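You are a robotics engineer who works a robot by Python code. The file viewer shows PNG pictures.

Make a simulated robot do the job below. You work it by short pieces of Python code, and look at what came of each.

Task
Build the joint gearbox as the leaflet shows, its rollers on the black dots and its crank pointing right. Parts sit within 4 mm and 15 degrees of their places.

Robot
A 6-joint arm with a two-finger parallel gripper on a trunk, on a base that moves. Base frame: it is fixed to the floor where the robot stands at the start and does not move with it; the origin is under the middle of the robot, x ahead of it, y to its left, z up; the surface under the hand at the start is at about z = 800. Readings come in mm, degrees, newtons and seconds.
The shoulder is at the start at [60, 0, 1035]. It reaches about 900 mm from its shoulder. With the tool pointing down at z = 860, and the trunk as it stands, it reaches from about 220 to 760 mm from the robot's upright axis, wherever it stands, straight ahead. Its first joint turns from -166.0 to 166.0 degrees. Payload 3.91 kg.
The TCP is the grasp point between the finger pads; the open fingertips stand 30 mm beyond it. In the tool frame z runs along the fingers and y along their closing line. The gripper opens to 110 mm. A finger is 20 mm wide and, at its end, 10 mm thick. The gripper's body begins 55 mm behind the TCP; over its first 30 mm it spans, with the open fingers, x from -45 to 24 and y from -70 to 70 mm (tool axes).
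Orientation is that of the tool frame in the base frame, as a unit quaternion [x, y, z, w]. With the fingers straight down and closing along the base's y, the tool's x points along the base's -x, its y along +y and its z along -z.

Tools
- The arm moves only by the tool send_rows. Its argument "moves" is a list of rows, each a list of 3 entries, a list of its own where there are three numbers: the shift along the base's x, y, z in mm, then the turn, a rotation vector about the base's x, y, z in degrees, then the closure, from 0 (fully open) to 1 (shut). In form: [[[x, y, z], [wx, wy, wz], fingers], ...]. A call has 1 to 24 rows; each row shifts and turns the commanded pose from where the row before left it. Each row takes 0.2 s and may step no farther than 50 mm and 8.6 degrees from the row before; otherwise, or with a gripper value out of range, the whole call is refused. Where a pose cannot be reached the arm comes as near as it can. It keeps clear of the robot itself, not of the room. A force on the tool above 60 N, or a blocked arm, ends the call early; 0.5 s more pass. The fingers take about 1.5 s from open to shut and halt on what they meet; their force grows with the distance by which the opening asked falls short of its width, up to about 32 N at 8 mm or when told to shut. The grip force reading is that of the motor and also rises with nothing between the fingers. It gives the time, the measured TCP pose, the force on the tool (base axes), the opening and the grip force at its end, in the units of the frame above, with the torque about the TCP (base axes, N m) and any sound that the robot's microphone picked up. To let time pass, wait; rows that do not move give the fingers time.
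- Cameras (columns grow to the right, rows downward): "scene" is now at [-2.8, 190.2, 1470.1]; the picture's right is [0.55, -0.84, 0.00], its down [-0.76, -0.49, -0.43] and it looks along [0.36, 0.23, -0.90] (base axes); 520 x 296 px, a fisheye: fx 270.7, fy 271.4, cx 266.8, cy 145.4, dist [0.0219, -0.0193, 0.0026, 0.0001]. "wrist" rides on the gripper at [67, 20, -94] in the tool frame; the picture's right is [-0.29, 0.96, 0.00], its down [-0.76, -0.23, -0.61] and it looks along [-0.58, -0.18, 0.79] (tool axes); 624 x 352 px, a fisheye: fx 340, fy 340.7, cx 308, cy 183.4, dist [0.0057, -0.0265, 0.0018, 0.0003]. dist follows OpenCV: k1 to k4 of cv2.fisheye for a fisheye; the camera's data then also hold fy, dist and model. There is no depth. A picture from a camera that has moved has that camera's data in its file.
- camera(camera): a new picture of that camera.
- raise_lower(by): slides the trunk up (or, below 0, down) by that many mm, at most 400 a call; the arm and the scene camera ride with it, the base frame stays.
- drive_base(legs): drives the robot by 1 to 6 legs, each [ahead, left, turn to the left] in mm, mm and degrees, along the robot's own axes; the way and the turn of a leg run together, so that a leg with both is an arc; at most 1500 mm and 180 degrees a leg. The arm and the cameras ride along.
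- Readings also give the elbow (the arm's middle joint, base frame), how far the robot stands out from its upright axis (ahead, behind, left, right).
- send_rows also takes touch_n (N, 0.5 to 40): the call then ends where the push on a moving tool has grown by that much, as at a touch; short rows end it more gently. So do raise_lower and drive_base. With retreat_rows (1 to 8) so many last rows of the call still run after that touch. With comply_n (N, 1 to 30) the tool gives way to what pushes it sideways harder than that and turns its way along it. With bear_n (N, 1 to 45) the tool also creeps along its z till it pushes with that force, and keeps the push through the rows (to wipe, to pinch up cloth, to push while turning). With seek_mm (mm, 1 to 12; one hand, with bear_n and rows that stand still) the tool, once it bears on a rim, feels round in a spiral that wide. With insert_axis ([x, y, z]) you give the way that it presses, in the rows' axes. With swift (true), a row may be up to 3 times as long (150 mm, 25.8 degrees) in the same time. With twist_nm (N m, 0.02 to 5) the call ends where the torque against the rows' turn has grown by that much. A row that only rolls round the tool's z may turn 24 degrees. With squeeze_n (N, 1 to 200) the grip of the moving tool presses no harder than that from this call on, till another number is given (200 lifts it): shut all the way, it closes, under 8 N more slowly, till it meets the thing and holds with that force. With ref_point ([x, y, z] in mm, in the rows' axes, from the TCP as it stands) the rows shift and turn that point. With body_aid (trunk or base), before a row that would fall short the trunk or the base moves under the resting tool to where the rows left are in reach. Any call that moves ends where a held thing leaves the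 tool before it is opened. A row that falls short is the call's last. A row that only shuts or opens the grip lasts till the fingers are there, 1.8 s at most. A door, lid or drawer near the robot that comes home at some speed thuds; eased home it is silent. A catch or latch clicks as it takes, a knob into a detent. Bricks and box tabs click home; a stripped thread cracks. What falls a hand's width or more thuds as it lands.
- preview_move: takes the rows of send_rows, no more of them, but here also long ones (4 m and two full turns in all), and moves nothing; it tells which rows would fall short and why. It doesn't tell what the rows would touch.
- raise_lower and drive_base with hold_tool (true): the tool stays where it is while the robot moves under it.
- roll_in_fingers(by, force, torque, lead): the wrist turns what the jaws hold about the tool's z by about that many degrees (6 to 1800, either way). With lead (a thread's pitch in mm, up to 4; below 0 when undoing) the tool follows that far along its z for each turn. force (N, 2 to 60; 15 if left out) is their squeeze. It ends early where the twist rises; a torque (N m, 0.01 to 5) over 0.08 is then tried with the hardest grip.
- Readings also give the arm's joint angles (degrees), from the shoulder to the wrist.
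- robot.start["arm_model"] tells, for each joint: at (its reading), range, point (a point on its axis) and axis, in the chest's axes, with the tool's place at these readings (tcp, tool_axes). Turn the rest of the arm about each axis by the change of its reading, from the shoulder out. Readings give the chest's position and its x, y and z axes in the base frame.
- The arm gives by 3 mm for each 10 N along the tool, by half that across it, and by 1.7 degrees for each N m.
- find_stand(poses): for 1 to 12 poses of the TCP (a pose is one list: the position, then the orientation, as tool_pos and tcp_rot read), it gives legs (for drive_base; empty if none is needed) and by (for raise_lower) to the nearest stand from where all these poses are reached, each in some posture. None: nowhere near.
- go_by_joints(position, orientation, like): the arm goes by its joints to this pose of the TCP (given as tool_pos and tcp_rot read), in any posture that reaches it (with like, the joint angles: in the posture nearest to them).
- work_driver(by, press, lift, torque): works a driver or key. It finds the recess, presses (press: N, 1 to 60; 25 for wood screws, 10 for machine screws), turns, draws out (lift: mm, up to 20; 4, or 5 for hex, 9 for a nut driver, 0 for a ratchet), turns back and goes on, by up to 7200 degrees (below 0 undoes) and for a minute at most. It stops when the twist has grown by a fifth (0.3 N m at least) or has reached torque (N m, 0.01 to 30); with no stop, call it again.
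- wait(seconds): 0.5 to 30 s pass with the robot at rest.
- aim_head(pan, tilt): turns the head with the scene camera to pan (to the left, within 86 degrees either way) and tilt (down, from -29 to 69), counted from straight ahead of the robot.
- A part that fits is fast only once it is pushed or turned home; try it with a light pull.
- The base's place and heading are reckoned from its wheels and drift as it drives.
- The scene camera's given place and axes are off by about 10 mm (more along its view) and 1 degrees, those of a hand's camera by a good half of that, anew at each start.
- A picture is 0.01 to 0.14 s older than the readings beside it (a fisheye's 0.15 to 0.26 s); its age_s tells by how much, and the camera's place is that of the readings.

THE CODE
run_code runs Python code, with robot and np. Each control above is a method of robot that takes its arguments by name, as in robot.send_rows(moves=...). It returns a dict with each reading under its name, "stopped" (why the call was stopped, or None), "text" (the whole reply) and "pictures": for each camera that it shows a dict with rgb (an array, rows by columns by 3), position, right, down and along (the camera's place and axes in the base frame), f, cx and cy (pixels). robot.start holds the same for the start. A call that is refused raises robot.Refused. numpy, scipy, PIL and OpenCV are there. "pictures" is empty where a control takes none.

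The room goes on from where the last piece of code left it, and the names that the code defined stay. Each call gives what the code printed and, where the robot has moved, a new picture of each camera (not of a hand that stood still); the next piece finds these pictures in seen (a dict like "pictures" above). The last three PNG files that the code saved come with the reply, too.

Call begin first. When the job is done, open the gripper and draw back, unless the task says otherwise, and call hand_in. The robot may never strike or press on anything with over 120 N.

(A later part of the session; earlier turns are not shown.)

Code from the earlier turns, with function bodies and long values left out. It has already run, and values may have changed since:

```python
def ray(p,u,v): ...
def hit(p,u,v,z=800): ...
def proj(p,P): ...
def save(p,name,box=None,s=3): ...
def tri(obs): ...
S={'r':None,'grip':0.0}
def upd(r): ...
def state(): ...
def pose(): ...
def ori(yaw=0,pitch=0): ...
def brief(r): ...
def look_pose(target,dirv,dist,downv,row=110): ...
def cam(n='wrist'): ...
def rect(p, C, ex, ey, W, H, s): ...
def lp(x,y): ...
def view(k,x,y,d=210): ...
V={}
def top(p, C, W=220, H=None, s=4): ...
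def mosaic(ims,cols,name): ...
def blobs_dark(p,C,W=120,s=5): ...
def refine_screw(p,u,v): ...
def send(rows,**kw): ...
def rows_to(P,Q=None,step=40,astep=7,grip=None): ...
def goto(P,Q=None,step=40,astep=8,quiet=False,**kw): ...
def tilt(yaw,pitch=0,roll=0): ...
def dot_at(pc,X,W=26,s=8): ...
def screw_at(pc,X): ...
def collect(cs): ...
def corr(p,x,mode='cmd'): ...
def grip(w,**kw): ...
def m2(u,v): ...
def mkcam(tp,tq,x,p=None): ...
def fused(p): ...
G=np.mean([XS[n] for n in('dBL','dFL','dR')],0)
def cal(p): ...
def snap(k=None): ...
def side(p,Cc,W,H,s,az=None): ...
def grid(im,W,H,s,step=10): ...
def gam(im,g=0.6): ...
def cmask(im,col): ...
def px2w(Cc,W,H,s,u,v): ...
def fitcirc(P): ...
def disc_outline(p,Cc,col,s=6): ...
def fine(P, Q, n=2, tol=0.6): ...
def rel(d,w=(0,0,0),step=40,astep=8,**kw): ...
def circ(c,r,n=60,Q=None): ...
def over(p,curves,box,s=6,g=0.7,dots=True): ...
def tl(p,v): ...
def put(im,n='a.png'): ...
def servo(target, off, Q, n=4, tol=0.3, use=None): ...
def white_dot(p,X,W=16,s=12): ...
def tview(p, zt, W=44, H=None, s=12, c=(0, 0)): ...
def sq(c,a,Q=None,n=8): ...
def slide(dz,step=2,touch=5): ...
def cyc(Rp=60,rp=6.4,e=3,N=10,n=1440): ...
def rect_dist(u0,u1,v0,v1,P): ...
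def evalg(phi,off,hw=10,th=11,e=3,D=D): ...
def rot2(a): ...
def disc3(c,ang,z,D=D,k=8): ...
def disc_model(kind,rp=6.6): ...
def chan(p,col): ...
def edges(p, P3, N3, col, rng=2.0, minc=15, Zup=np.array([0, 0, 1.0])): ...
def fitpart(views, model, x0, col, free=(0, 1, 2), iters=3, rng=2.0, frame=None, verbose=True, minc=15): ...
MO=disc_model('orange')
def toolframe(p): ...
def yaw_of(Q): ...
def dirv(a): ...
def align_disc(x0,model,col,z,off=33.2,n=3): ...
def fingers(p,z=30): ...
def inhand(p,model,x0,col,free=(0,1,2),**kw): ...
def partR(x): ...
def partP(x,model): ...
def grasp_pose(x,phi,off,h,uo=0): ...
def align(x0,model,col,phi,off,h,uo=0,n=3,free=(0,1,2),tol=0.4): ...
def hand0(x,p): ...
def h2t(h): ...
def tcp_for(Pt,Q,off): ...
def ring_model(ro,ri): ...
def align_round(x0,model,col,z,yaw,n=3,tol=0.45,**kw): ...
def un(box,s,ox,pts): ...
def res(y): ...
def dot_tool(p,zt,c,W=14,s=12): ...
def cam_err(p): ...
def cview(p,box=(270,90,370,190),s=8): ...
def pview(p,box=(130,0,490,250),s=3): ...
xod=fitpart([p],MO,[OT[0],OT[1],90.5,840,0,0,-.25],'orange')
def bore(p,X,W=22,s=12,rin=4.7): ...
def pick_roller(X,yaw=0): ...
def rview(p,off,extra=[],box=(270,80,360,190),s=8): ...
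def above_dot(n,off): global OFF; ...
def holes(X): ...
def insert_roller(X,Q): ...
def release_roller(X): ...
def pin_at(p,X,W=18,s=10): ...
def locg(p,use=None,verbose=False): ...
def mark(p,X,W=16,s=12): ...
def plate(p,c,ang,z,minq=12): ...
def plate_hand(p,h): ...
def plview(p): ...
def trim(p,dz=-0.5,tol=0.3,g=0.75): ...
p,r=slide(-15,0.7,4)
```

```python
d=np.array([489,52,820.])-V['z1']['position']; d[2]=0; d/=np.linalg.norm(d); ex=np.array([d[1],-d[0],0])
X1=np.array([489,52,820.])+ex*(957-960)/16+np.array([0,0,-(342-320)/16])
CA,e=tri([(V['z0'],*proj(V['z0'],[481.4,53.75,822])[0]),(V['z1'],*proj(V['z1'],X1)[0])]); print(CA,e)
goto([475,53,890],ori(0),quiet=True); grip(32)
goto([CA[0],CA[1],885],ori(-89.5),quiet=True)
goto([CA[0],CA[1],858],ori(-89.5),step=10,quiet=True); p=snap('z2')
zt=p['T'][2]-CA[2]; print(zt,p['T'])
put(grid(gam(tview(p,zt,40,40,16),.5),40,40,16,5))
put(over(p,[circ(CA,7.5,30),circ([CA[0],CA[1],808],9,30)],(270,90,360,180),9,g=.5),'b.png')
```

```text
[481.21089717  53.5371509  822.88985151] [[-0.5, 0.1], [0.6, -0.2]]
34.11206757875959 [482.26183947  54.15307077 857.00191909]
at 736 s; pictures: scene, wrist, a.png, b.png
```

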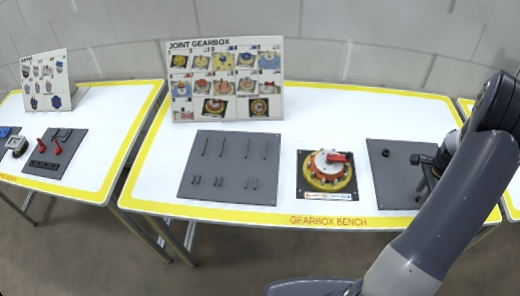

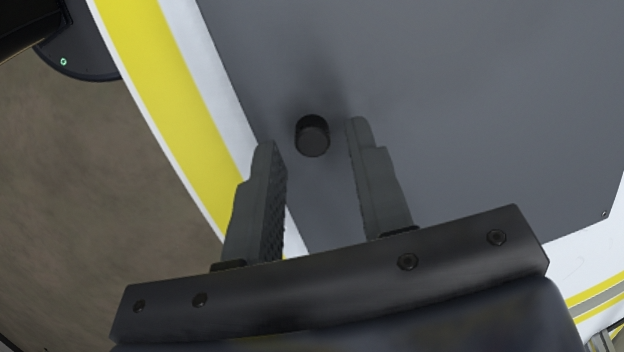

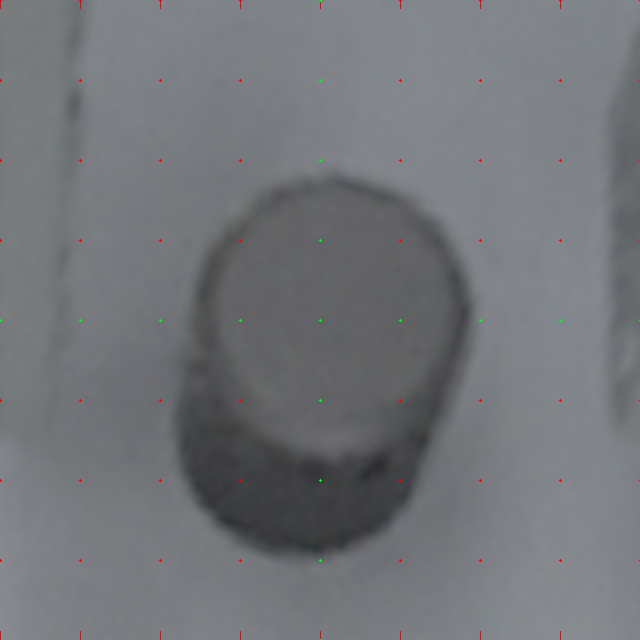

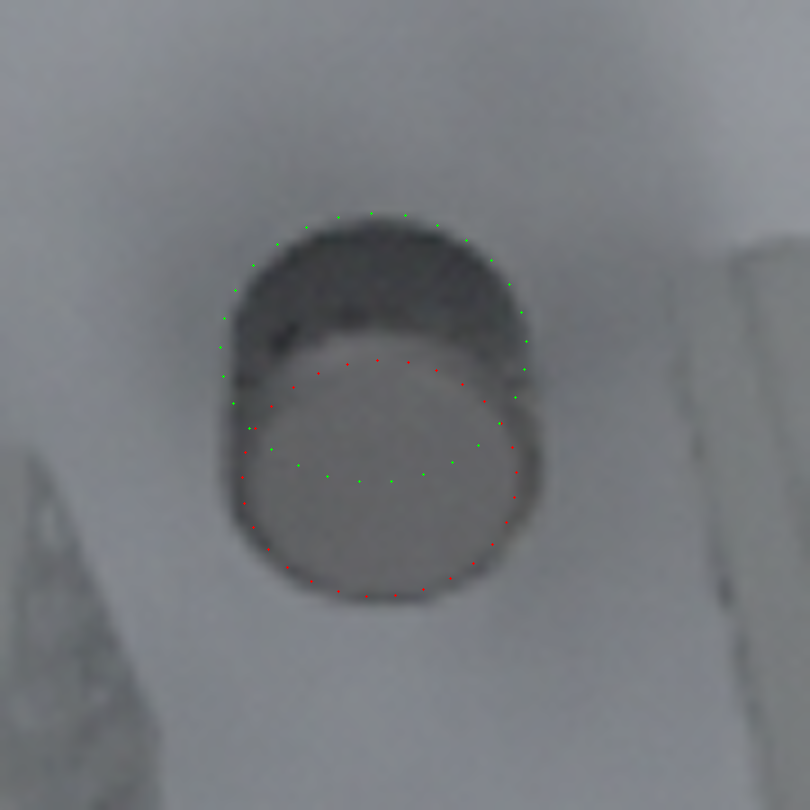

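```python
rel(p['Q'].apply([-0.8,-0.8,0]))
r=rel([0,0,841-p['T'][2]],step=3,touch_n=3); brief(r)
for w_ in(22,17.5,10):
    grip(w_); p=snap(); print(p['w'],S['r']['finger_force'],S['r']['mean force'],p['T'])
zc=p['T'][2]-808; pz=p
rel([0,0,8],step=2); rel([0,0,30],step=10)
goto([500,200,950],step=25,quiet=True); p=snap('z3'); print(zc,S['r']['mean force'])
mosaic([over(q,[circ(tl(q,[0,0,zc-15]),7.5,30,q['Q']),circ(tl(q,[0,0,zc]),9,30,q['Q'])],(280,105,350,185),9,g=.5) for q in(pz,p)],2,'a.png')
```

```text
pos [481.3  53.4 841.2] zyx [-89.35   0.08   0.08] F [-0.1, 0.0, -0.8] T [0.03, -0.03, -0.02] w 32.0 gf 0.2 stop None t 738.7
21.9 0.1 [-0.02, -0.15, 0.22] [482.02553784  53.83648867 840.90596438]
17.5 2.5 [0.03, 0.5, 1.09] [482.54662625  53.11404932 840.34233884]
16.9 20.7 [0.43, 0.25, 1.35] [481.91454526  52.78994177 840.35136054]
32.3513605356693 [0.04, 0.22, -0.44]
at 747 s; pictures: scene, wrist, a.png
```

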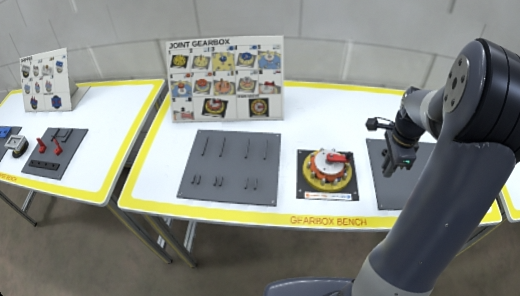

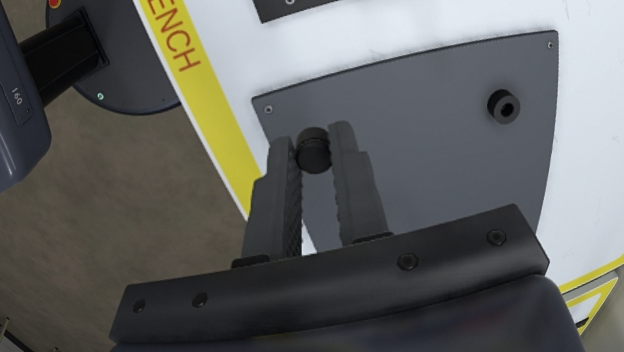

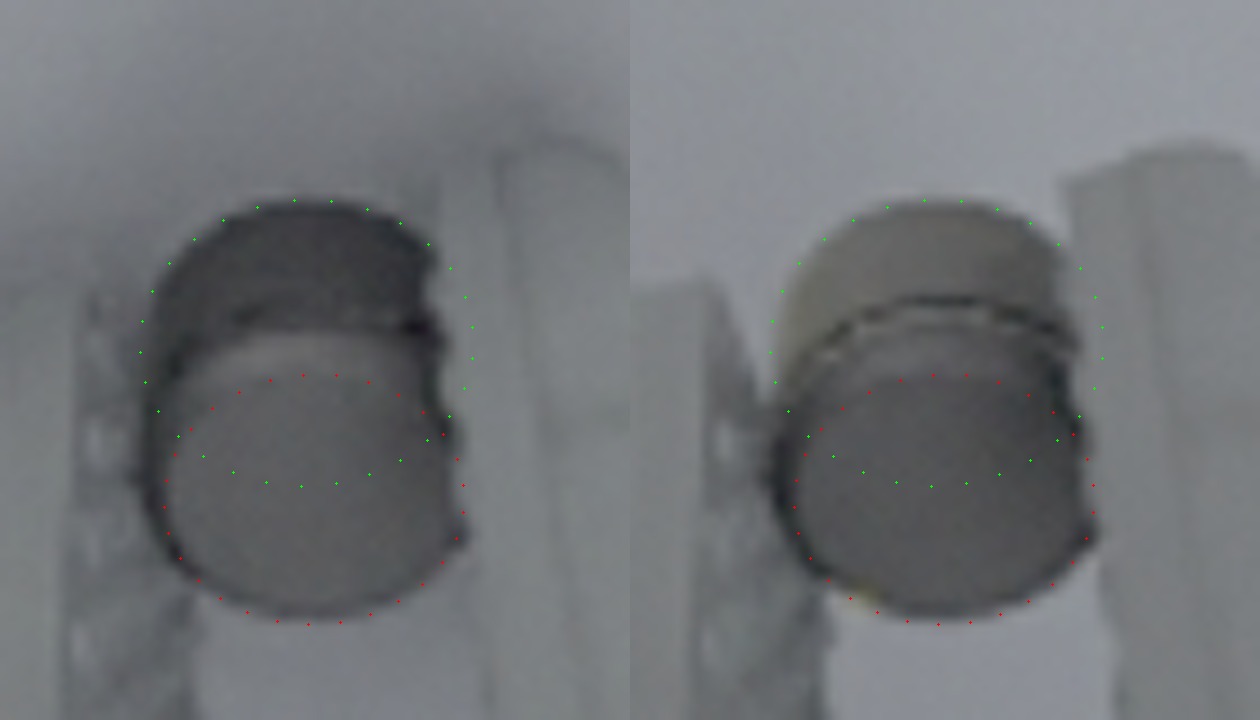

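```python
grip(0,squeeze_n=32)
OFF=np.array([0.2,0,32.6]); Qc=ori(-89.5)
goto([540,280,965],step=25,quiet=True)
goto(tcp_for([G[0],G[1],930],Qc,OFF),Qc,step=25,quiet=True)
p=servo([G[0]+.1,G[1],912],OFF,Qc,n=2,tol=0.5); locg(snap(),verbose=True)
put(over(p,[circ([G[0],G[1],886.5],3,20),circ(tl(p,OFF),9,30,p['Q'])],(275,80,355,185),9,g=.7))
mosaic([grid(gam(top(q,[G[0],G[1],886.5],20,20,24),.7),20,20,24,2) for q in(p,V['a8'],V['a9'])],3,'b.png')
```

```text
servo [  0.25  -1.65 -16.54] [-0.2  -0.1   0.03]
 servo [-0.35  0.02 -0.53] [-0.2  -0.12  0.06]
locg ['sBR', 'p1', 'p2', 'p3', 'p6', 'p7', 'p8'] [ 0.11  0.58  0.6   0.03 -0.    0.02] cost 1.7
at 752 s; pictures: scene, wrist, a.png, b.png
```

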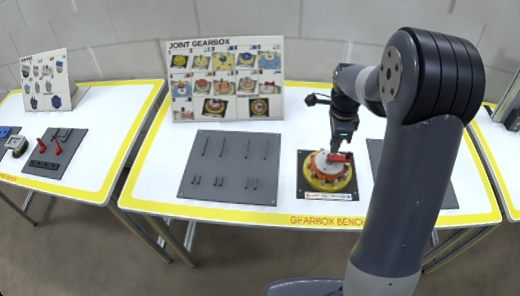

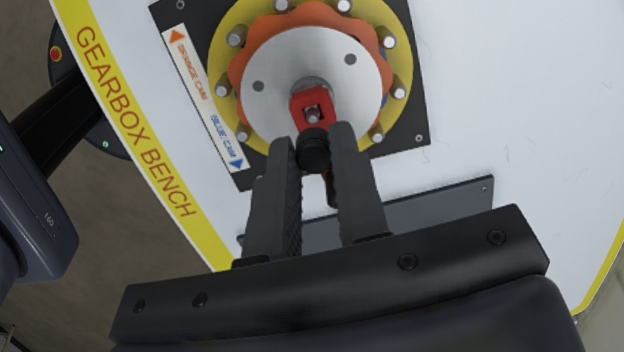

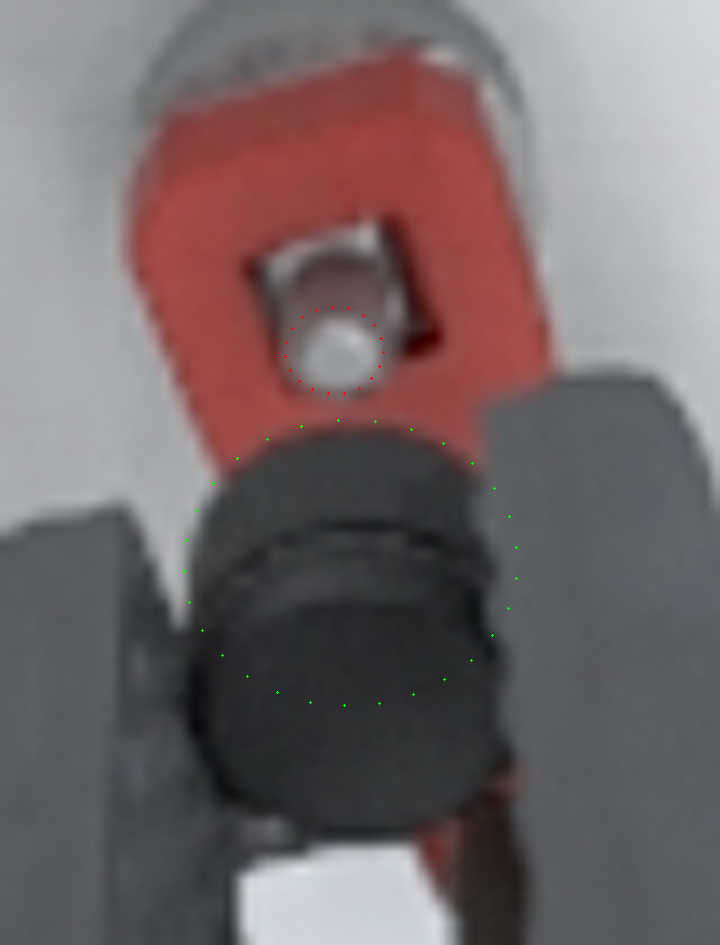

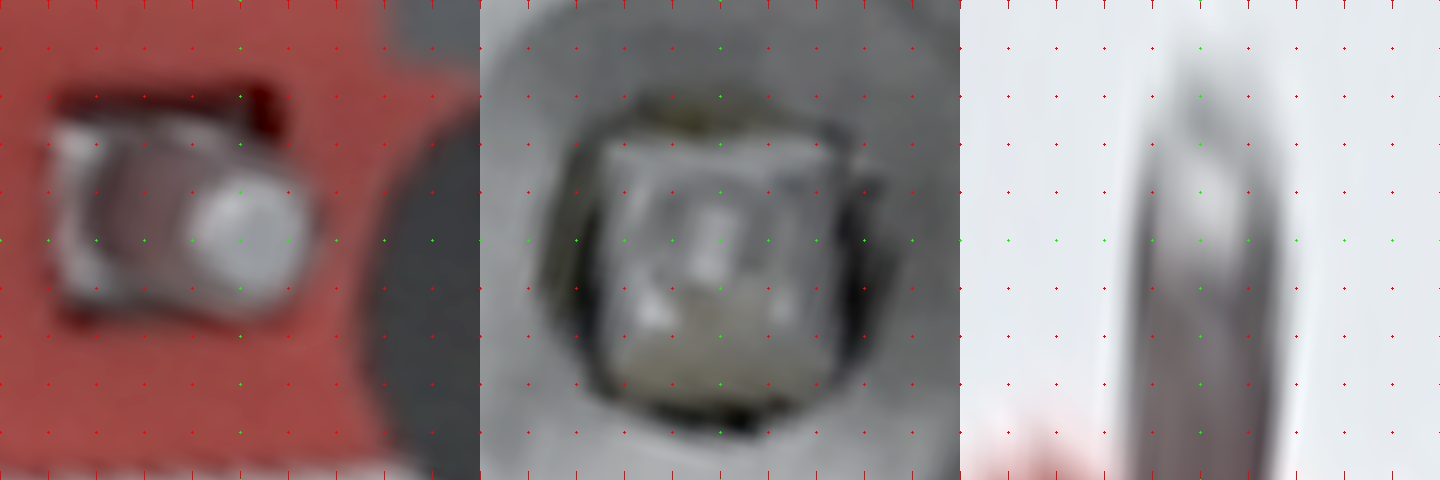

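```python
OFF=np.array([0.0,0,32.6]); PTg=np.array([G[0]+.15,G[1]-.35,0])
p,r=slide(-21,4,3); assert not r['stopped']
p=trim(p,dz=-0.5,tol=0.25); p=trim(p,dz=-0.5,tol=0.25)
p,r=slide(879.5-tl(p,OFF)[2],0.6,3)
put(over(p,[circ(tl(p,OFF),9,30,p['Q'])],(265,85,365,215),8,g=.7))
```

```text
ok [577.06 340.56 890.02] F [-0.35, 0.18, -0.5] T [0.01, -0.02, 0.03]
   trim [577.6  341.48 890.26] [0.2, -0.3, -0.36]
   trim [578.15 342.32 889.89] [-0.16, -0.09, 0.23]
ok [577.22 342.8  879.25] F [-0.25, 0.03, 0.37] T [0.04, 0.0, 0.02]
at 761 s; pictures: scene, wrist, a.png
```

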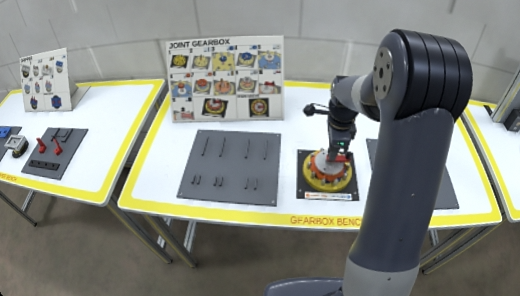

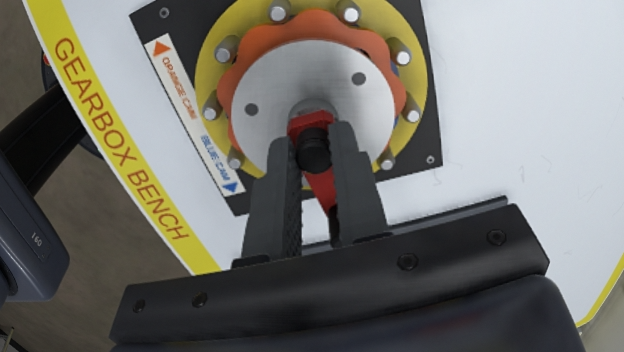

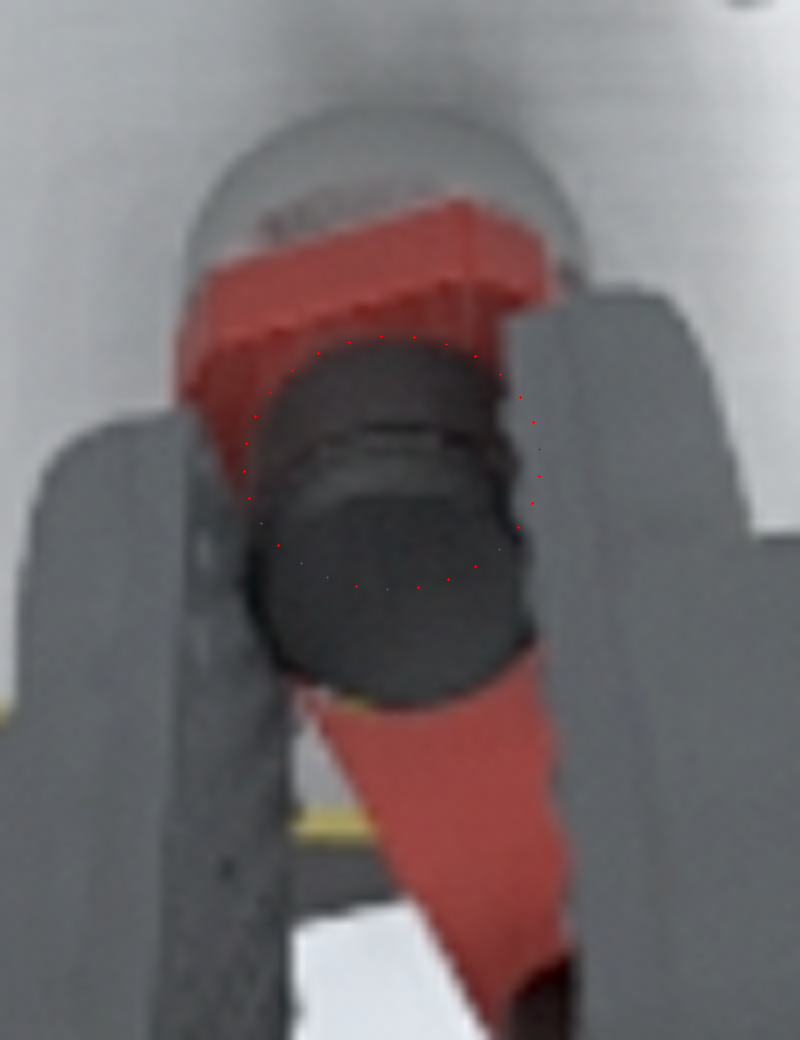

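```python
rel([-0.1,-0.4,0])
r=rel([0,0,-7],step=0.5,touch_n=12); print(r['text'])
p=locg(snap()); print(tl(p,OFF),S['r']['mean force'])
put(over(p,[circ(tl(p,OFF),9,30,p['Q'])],(265,85,365,215),8,g=.7))
```

```text
clock: 764.8
tool_pos: [575.6, 341.8, 911.6]
tcp_rot: [0.704, 0.71, 0.001, -0.003]
contact_force: [-0.7, 1.3, 1.9]
torque: [0.13, 0.01, 0.01]
grip_width: 16.9
finger_force: 21.6
joint angles: [-1.9, 38.4, 0.0, 87.6, 0.4, 54.0, 91.2]
elbow: [321.6, 331.1, 1339.9]
joints allow a turn about the tool's z of: [80.0, -260.0]
trunk travel left (down, up): [-475.0, 115.0]
robot x, y, heading: [60.9, 324.3, 0.0]
stands out: [573.0, 296.0, 296.0, 296.0]
chest position: [60.7, 324.8, 1034.9]
chest axes: [[1.0, 0.0017, -0.0007], [-0.0017, 1.0, -0.0005], [0.0007, 0.0005, 1.0]]
head pan, tilt: [5.0, 50.0]
heard: snap
stopped in row 14: the force on the tool changed by as much as was asked; the commanded pose now lies on the row's line, as far along as the tool got
[577.17555419 342.39390269 878.32795121] [-0.25, 0.91, 1.85]
at 765 s; pictures: scene, wrist, a.png
```

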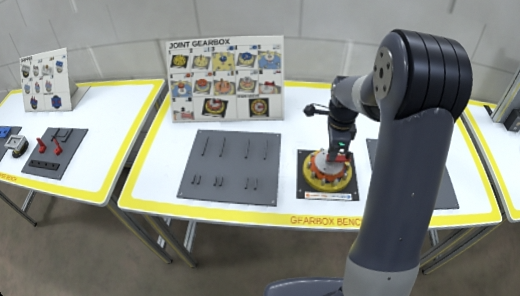

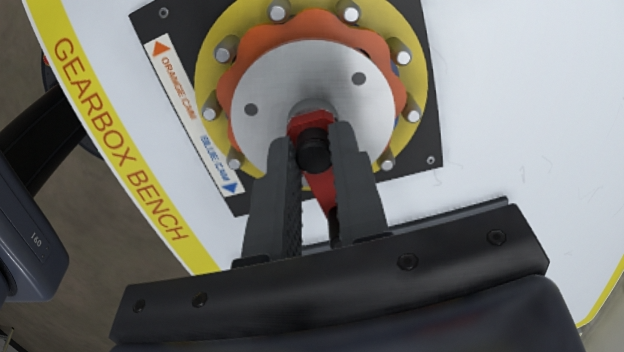

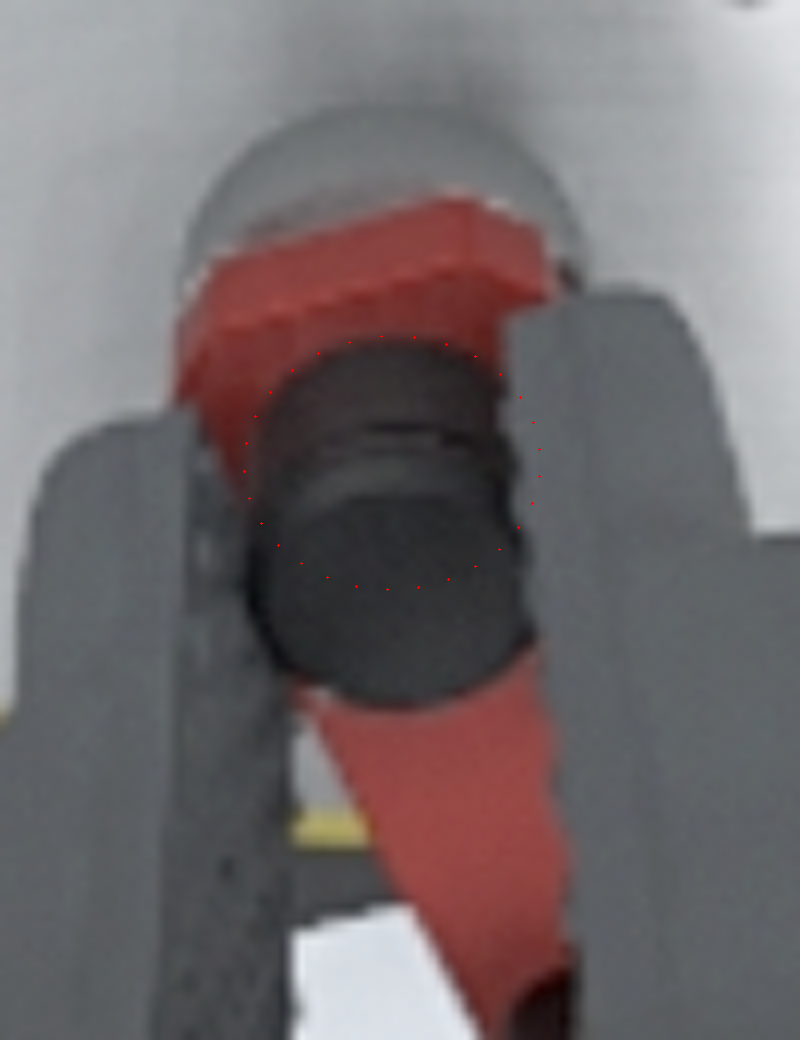

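```python
brief(grip(32)); r=rel([0,0,20],step=4,touch_n=3); rel([0,0,30],step=15); grip(110)
goto([G[0]-30,G[1]-10,965],ori(0),quiet=True)
goto([G[0]-75,G[1]-10,905],ori(0,40),quiet=True); V['b9']=locg(snap(),verbose=True)
put(grid(gam(side(V['b9'],[G[0],G[1]-5,855],150,110,8,az=0),.7),150,110,8,5))
goto([G[0]-40,G[1]-10,965],ori(0,10),quiet=True)
goto([G[0]+20,G[1]-22,955],ori(0,-22),quiet=True); V['b10']=locg(snap(),verbose=True)
plate(V['b10'],G,30.5,856.2); fitpart([V['b10']],MO,xod,'orange')
put(grid(gam(top(V['b10'],[G[0],G[1],877.5],150,150,6),.8),150,150,6),'b.png')
```

```text
pos [576.3 341.3 911.4] zyx [-89.51   0.24  -0.24] F [-0.1, 0.2, 0.0] T [-0.03, 0.01, 0.02] w 32.0 gf 0.1 stop None t 765.8
locg ['sFR', 'p6', 'p7', 'p8', 'p9'] [-0.01  0.29  0.22 -0.01 -0.02  0.  ] cost 2.1
locg ['sBR', 'sFR', 'p1', 'p2', 'p3', 'p4', 'p5', 'p6', 'p7', 'p8', 'p9'] [ 0.34 -0.72  0.37 -0.01 -0.   -0.02] cost 2.5
plate [577.19 342.87] 30.5 scale 1.0014 [112, 90, 1]
fit [577.21 344.9   90.46 840.     0.     0.    -0.25] n 187 med 0.4
at 778 s; pictures: scene, wrist, a.png, b.png
```

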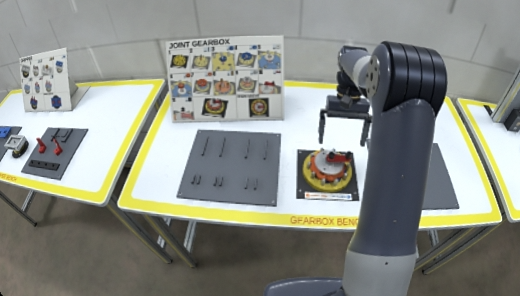

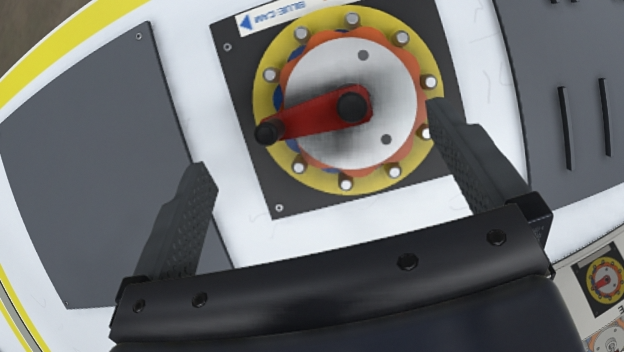

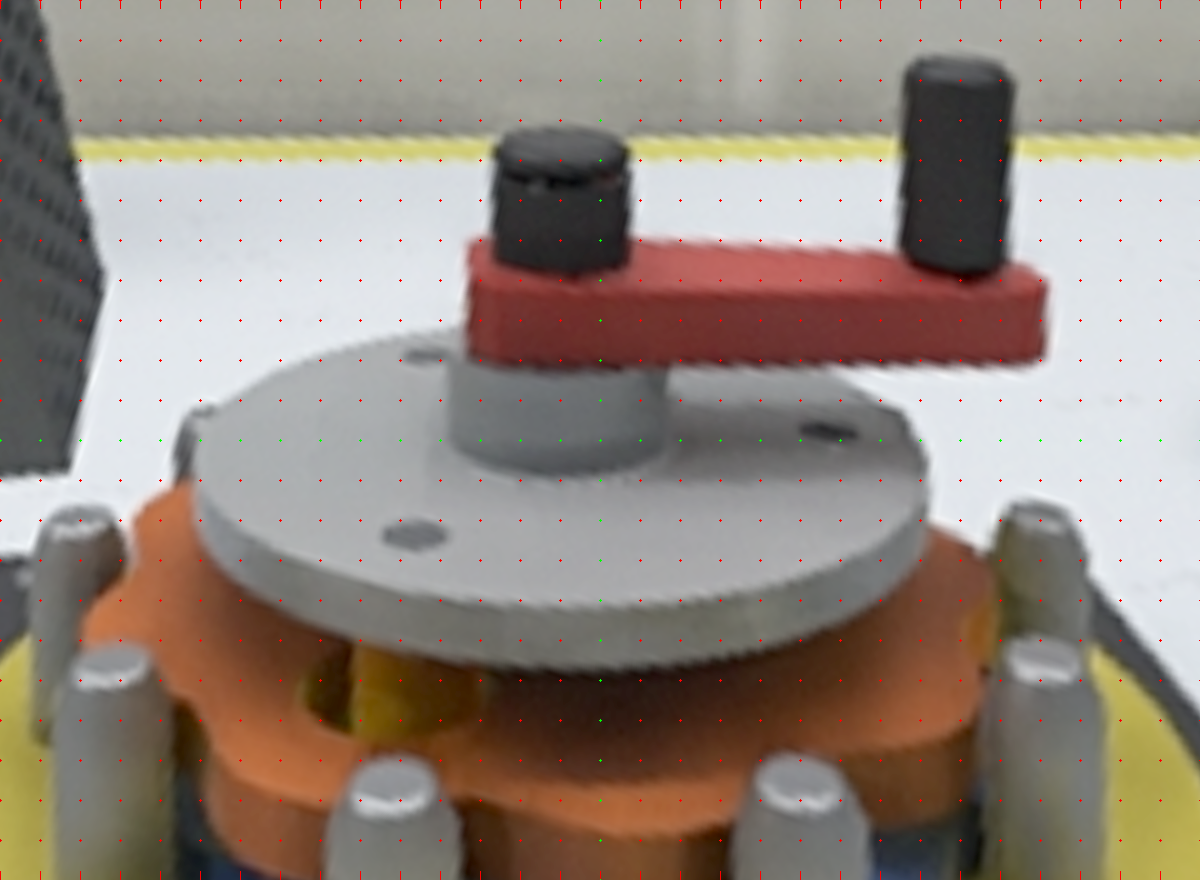

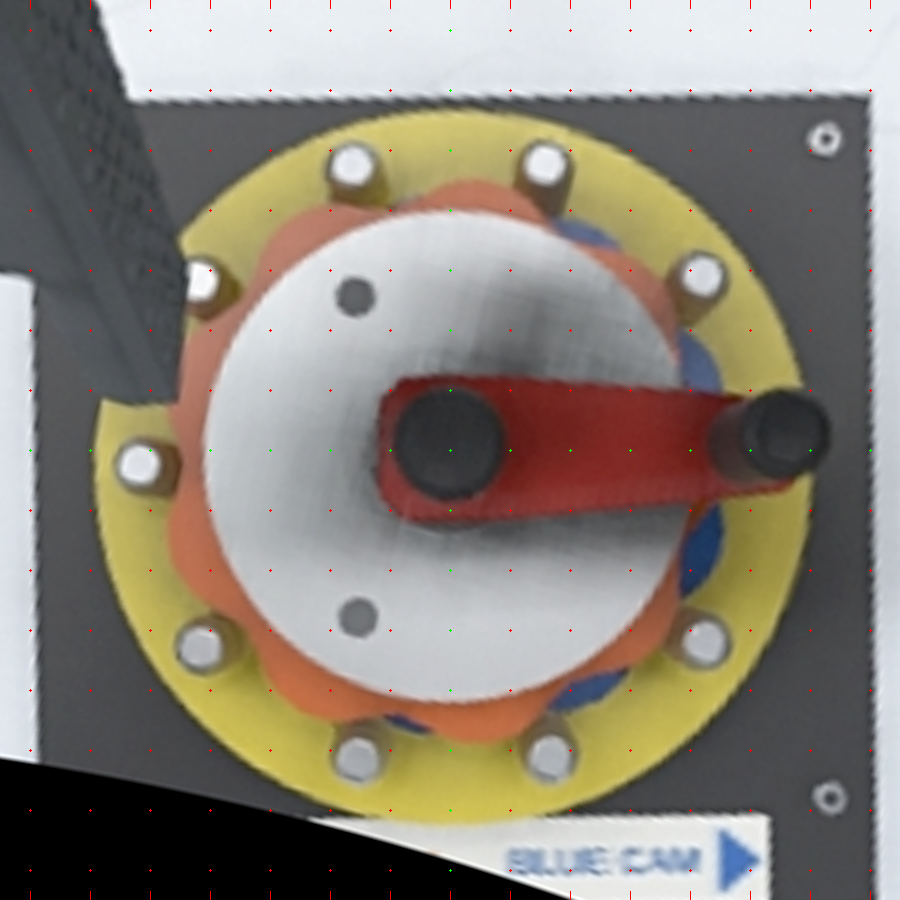

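```python
goto([560,300,1020],ori(0),quiet=True)
goto([430,200,1100],ori(0))
robot.wait(seconds=3)
save(cam('scene'),'a.png',(150,20,480,230),4)
```

```text
pos [ 428.5  200.8 1099. ] zyx [ 0.11 -0.    0.23] F [0.6, 0.2, -0.5] T [0.01, 0.01, -0.01] w 109.8 gf 0.0 stop None t 780.6
at 784 s; pictures: scene, wrist, a.png
```

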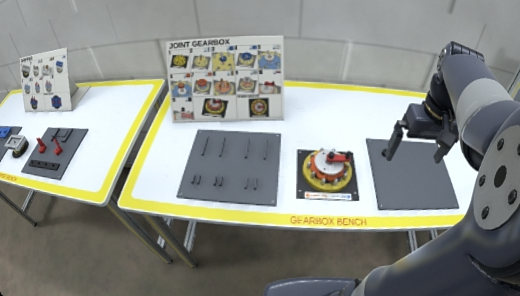

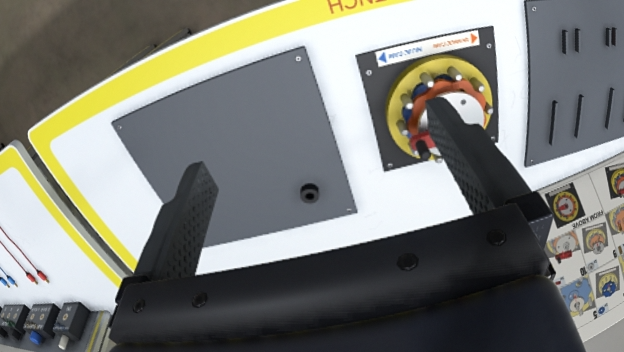

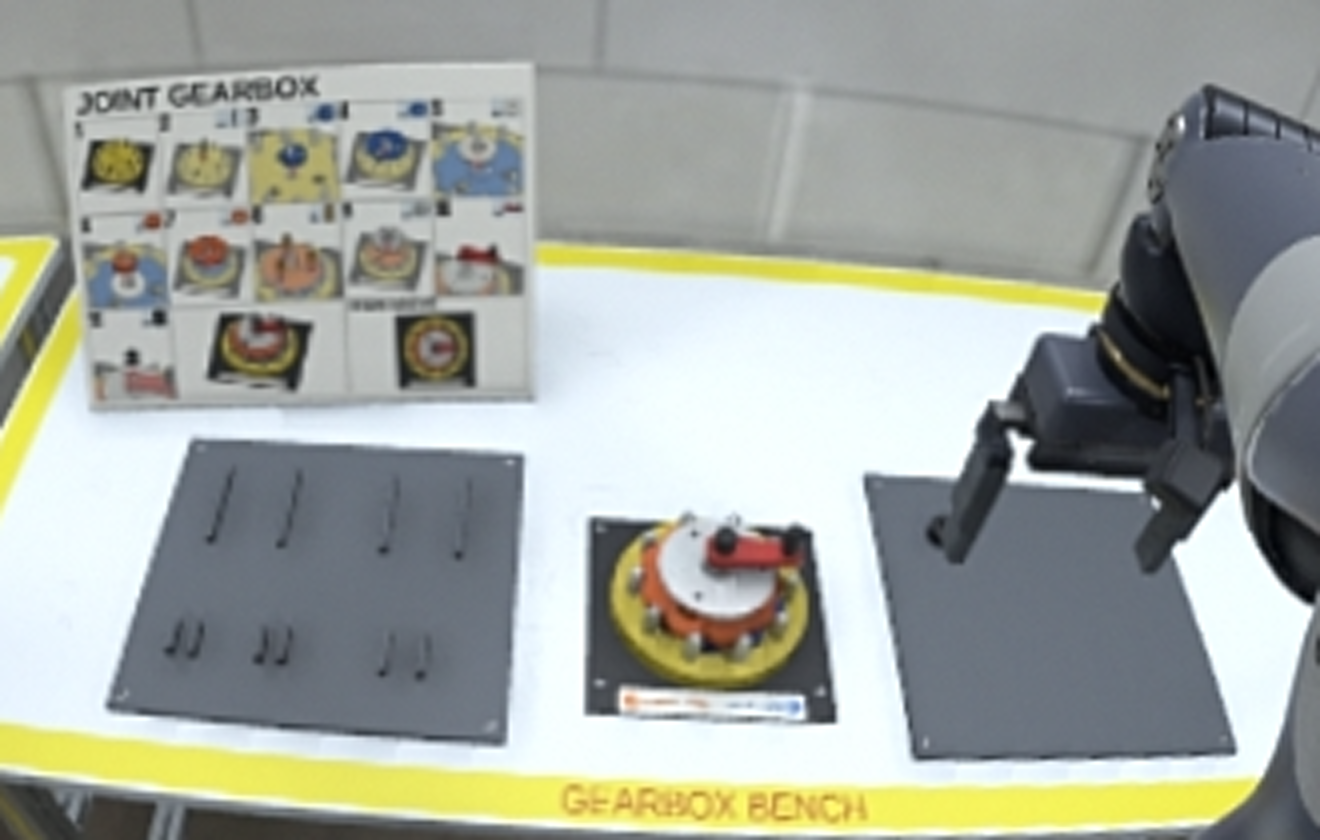

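Request:
hand_in()

```text
Handed in.
```

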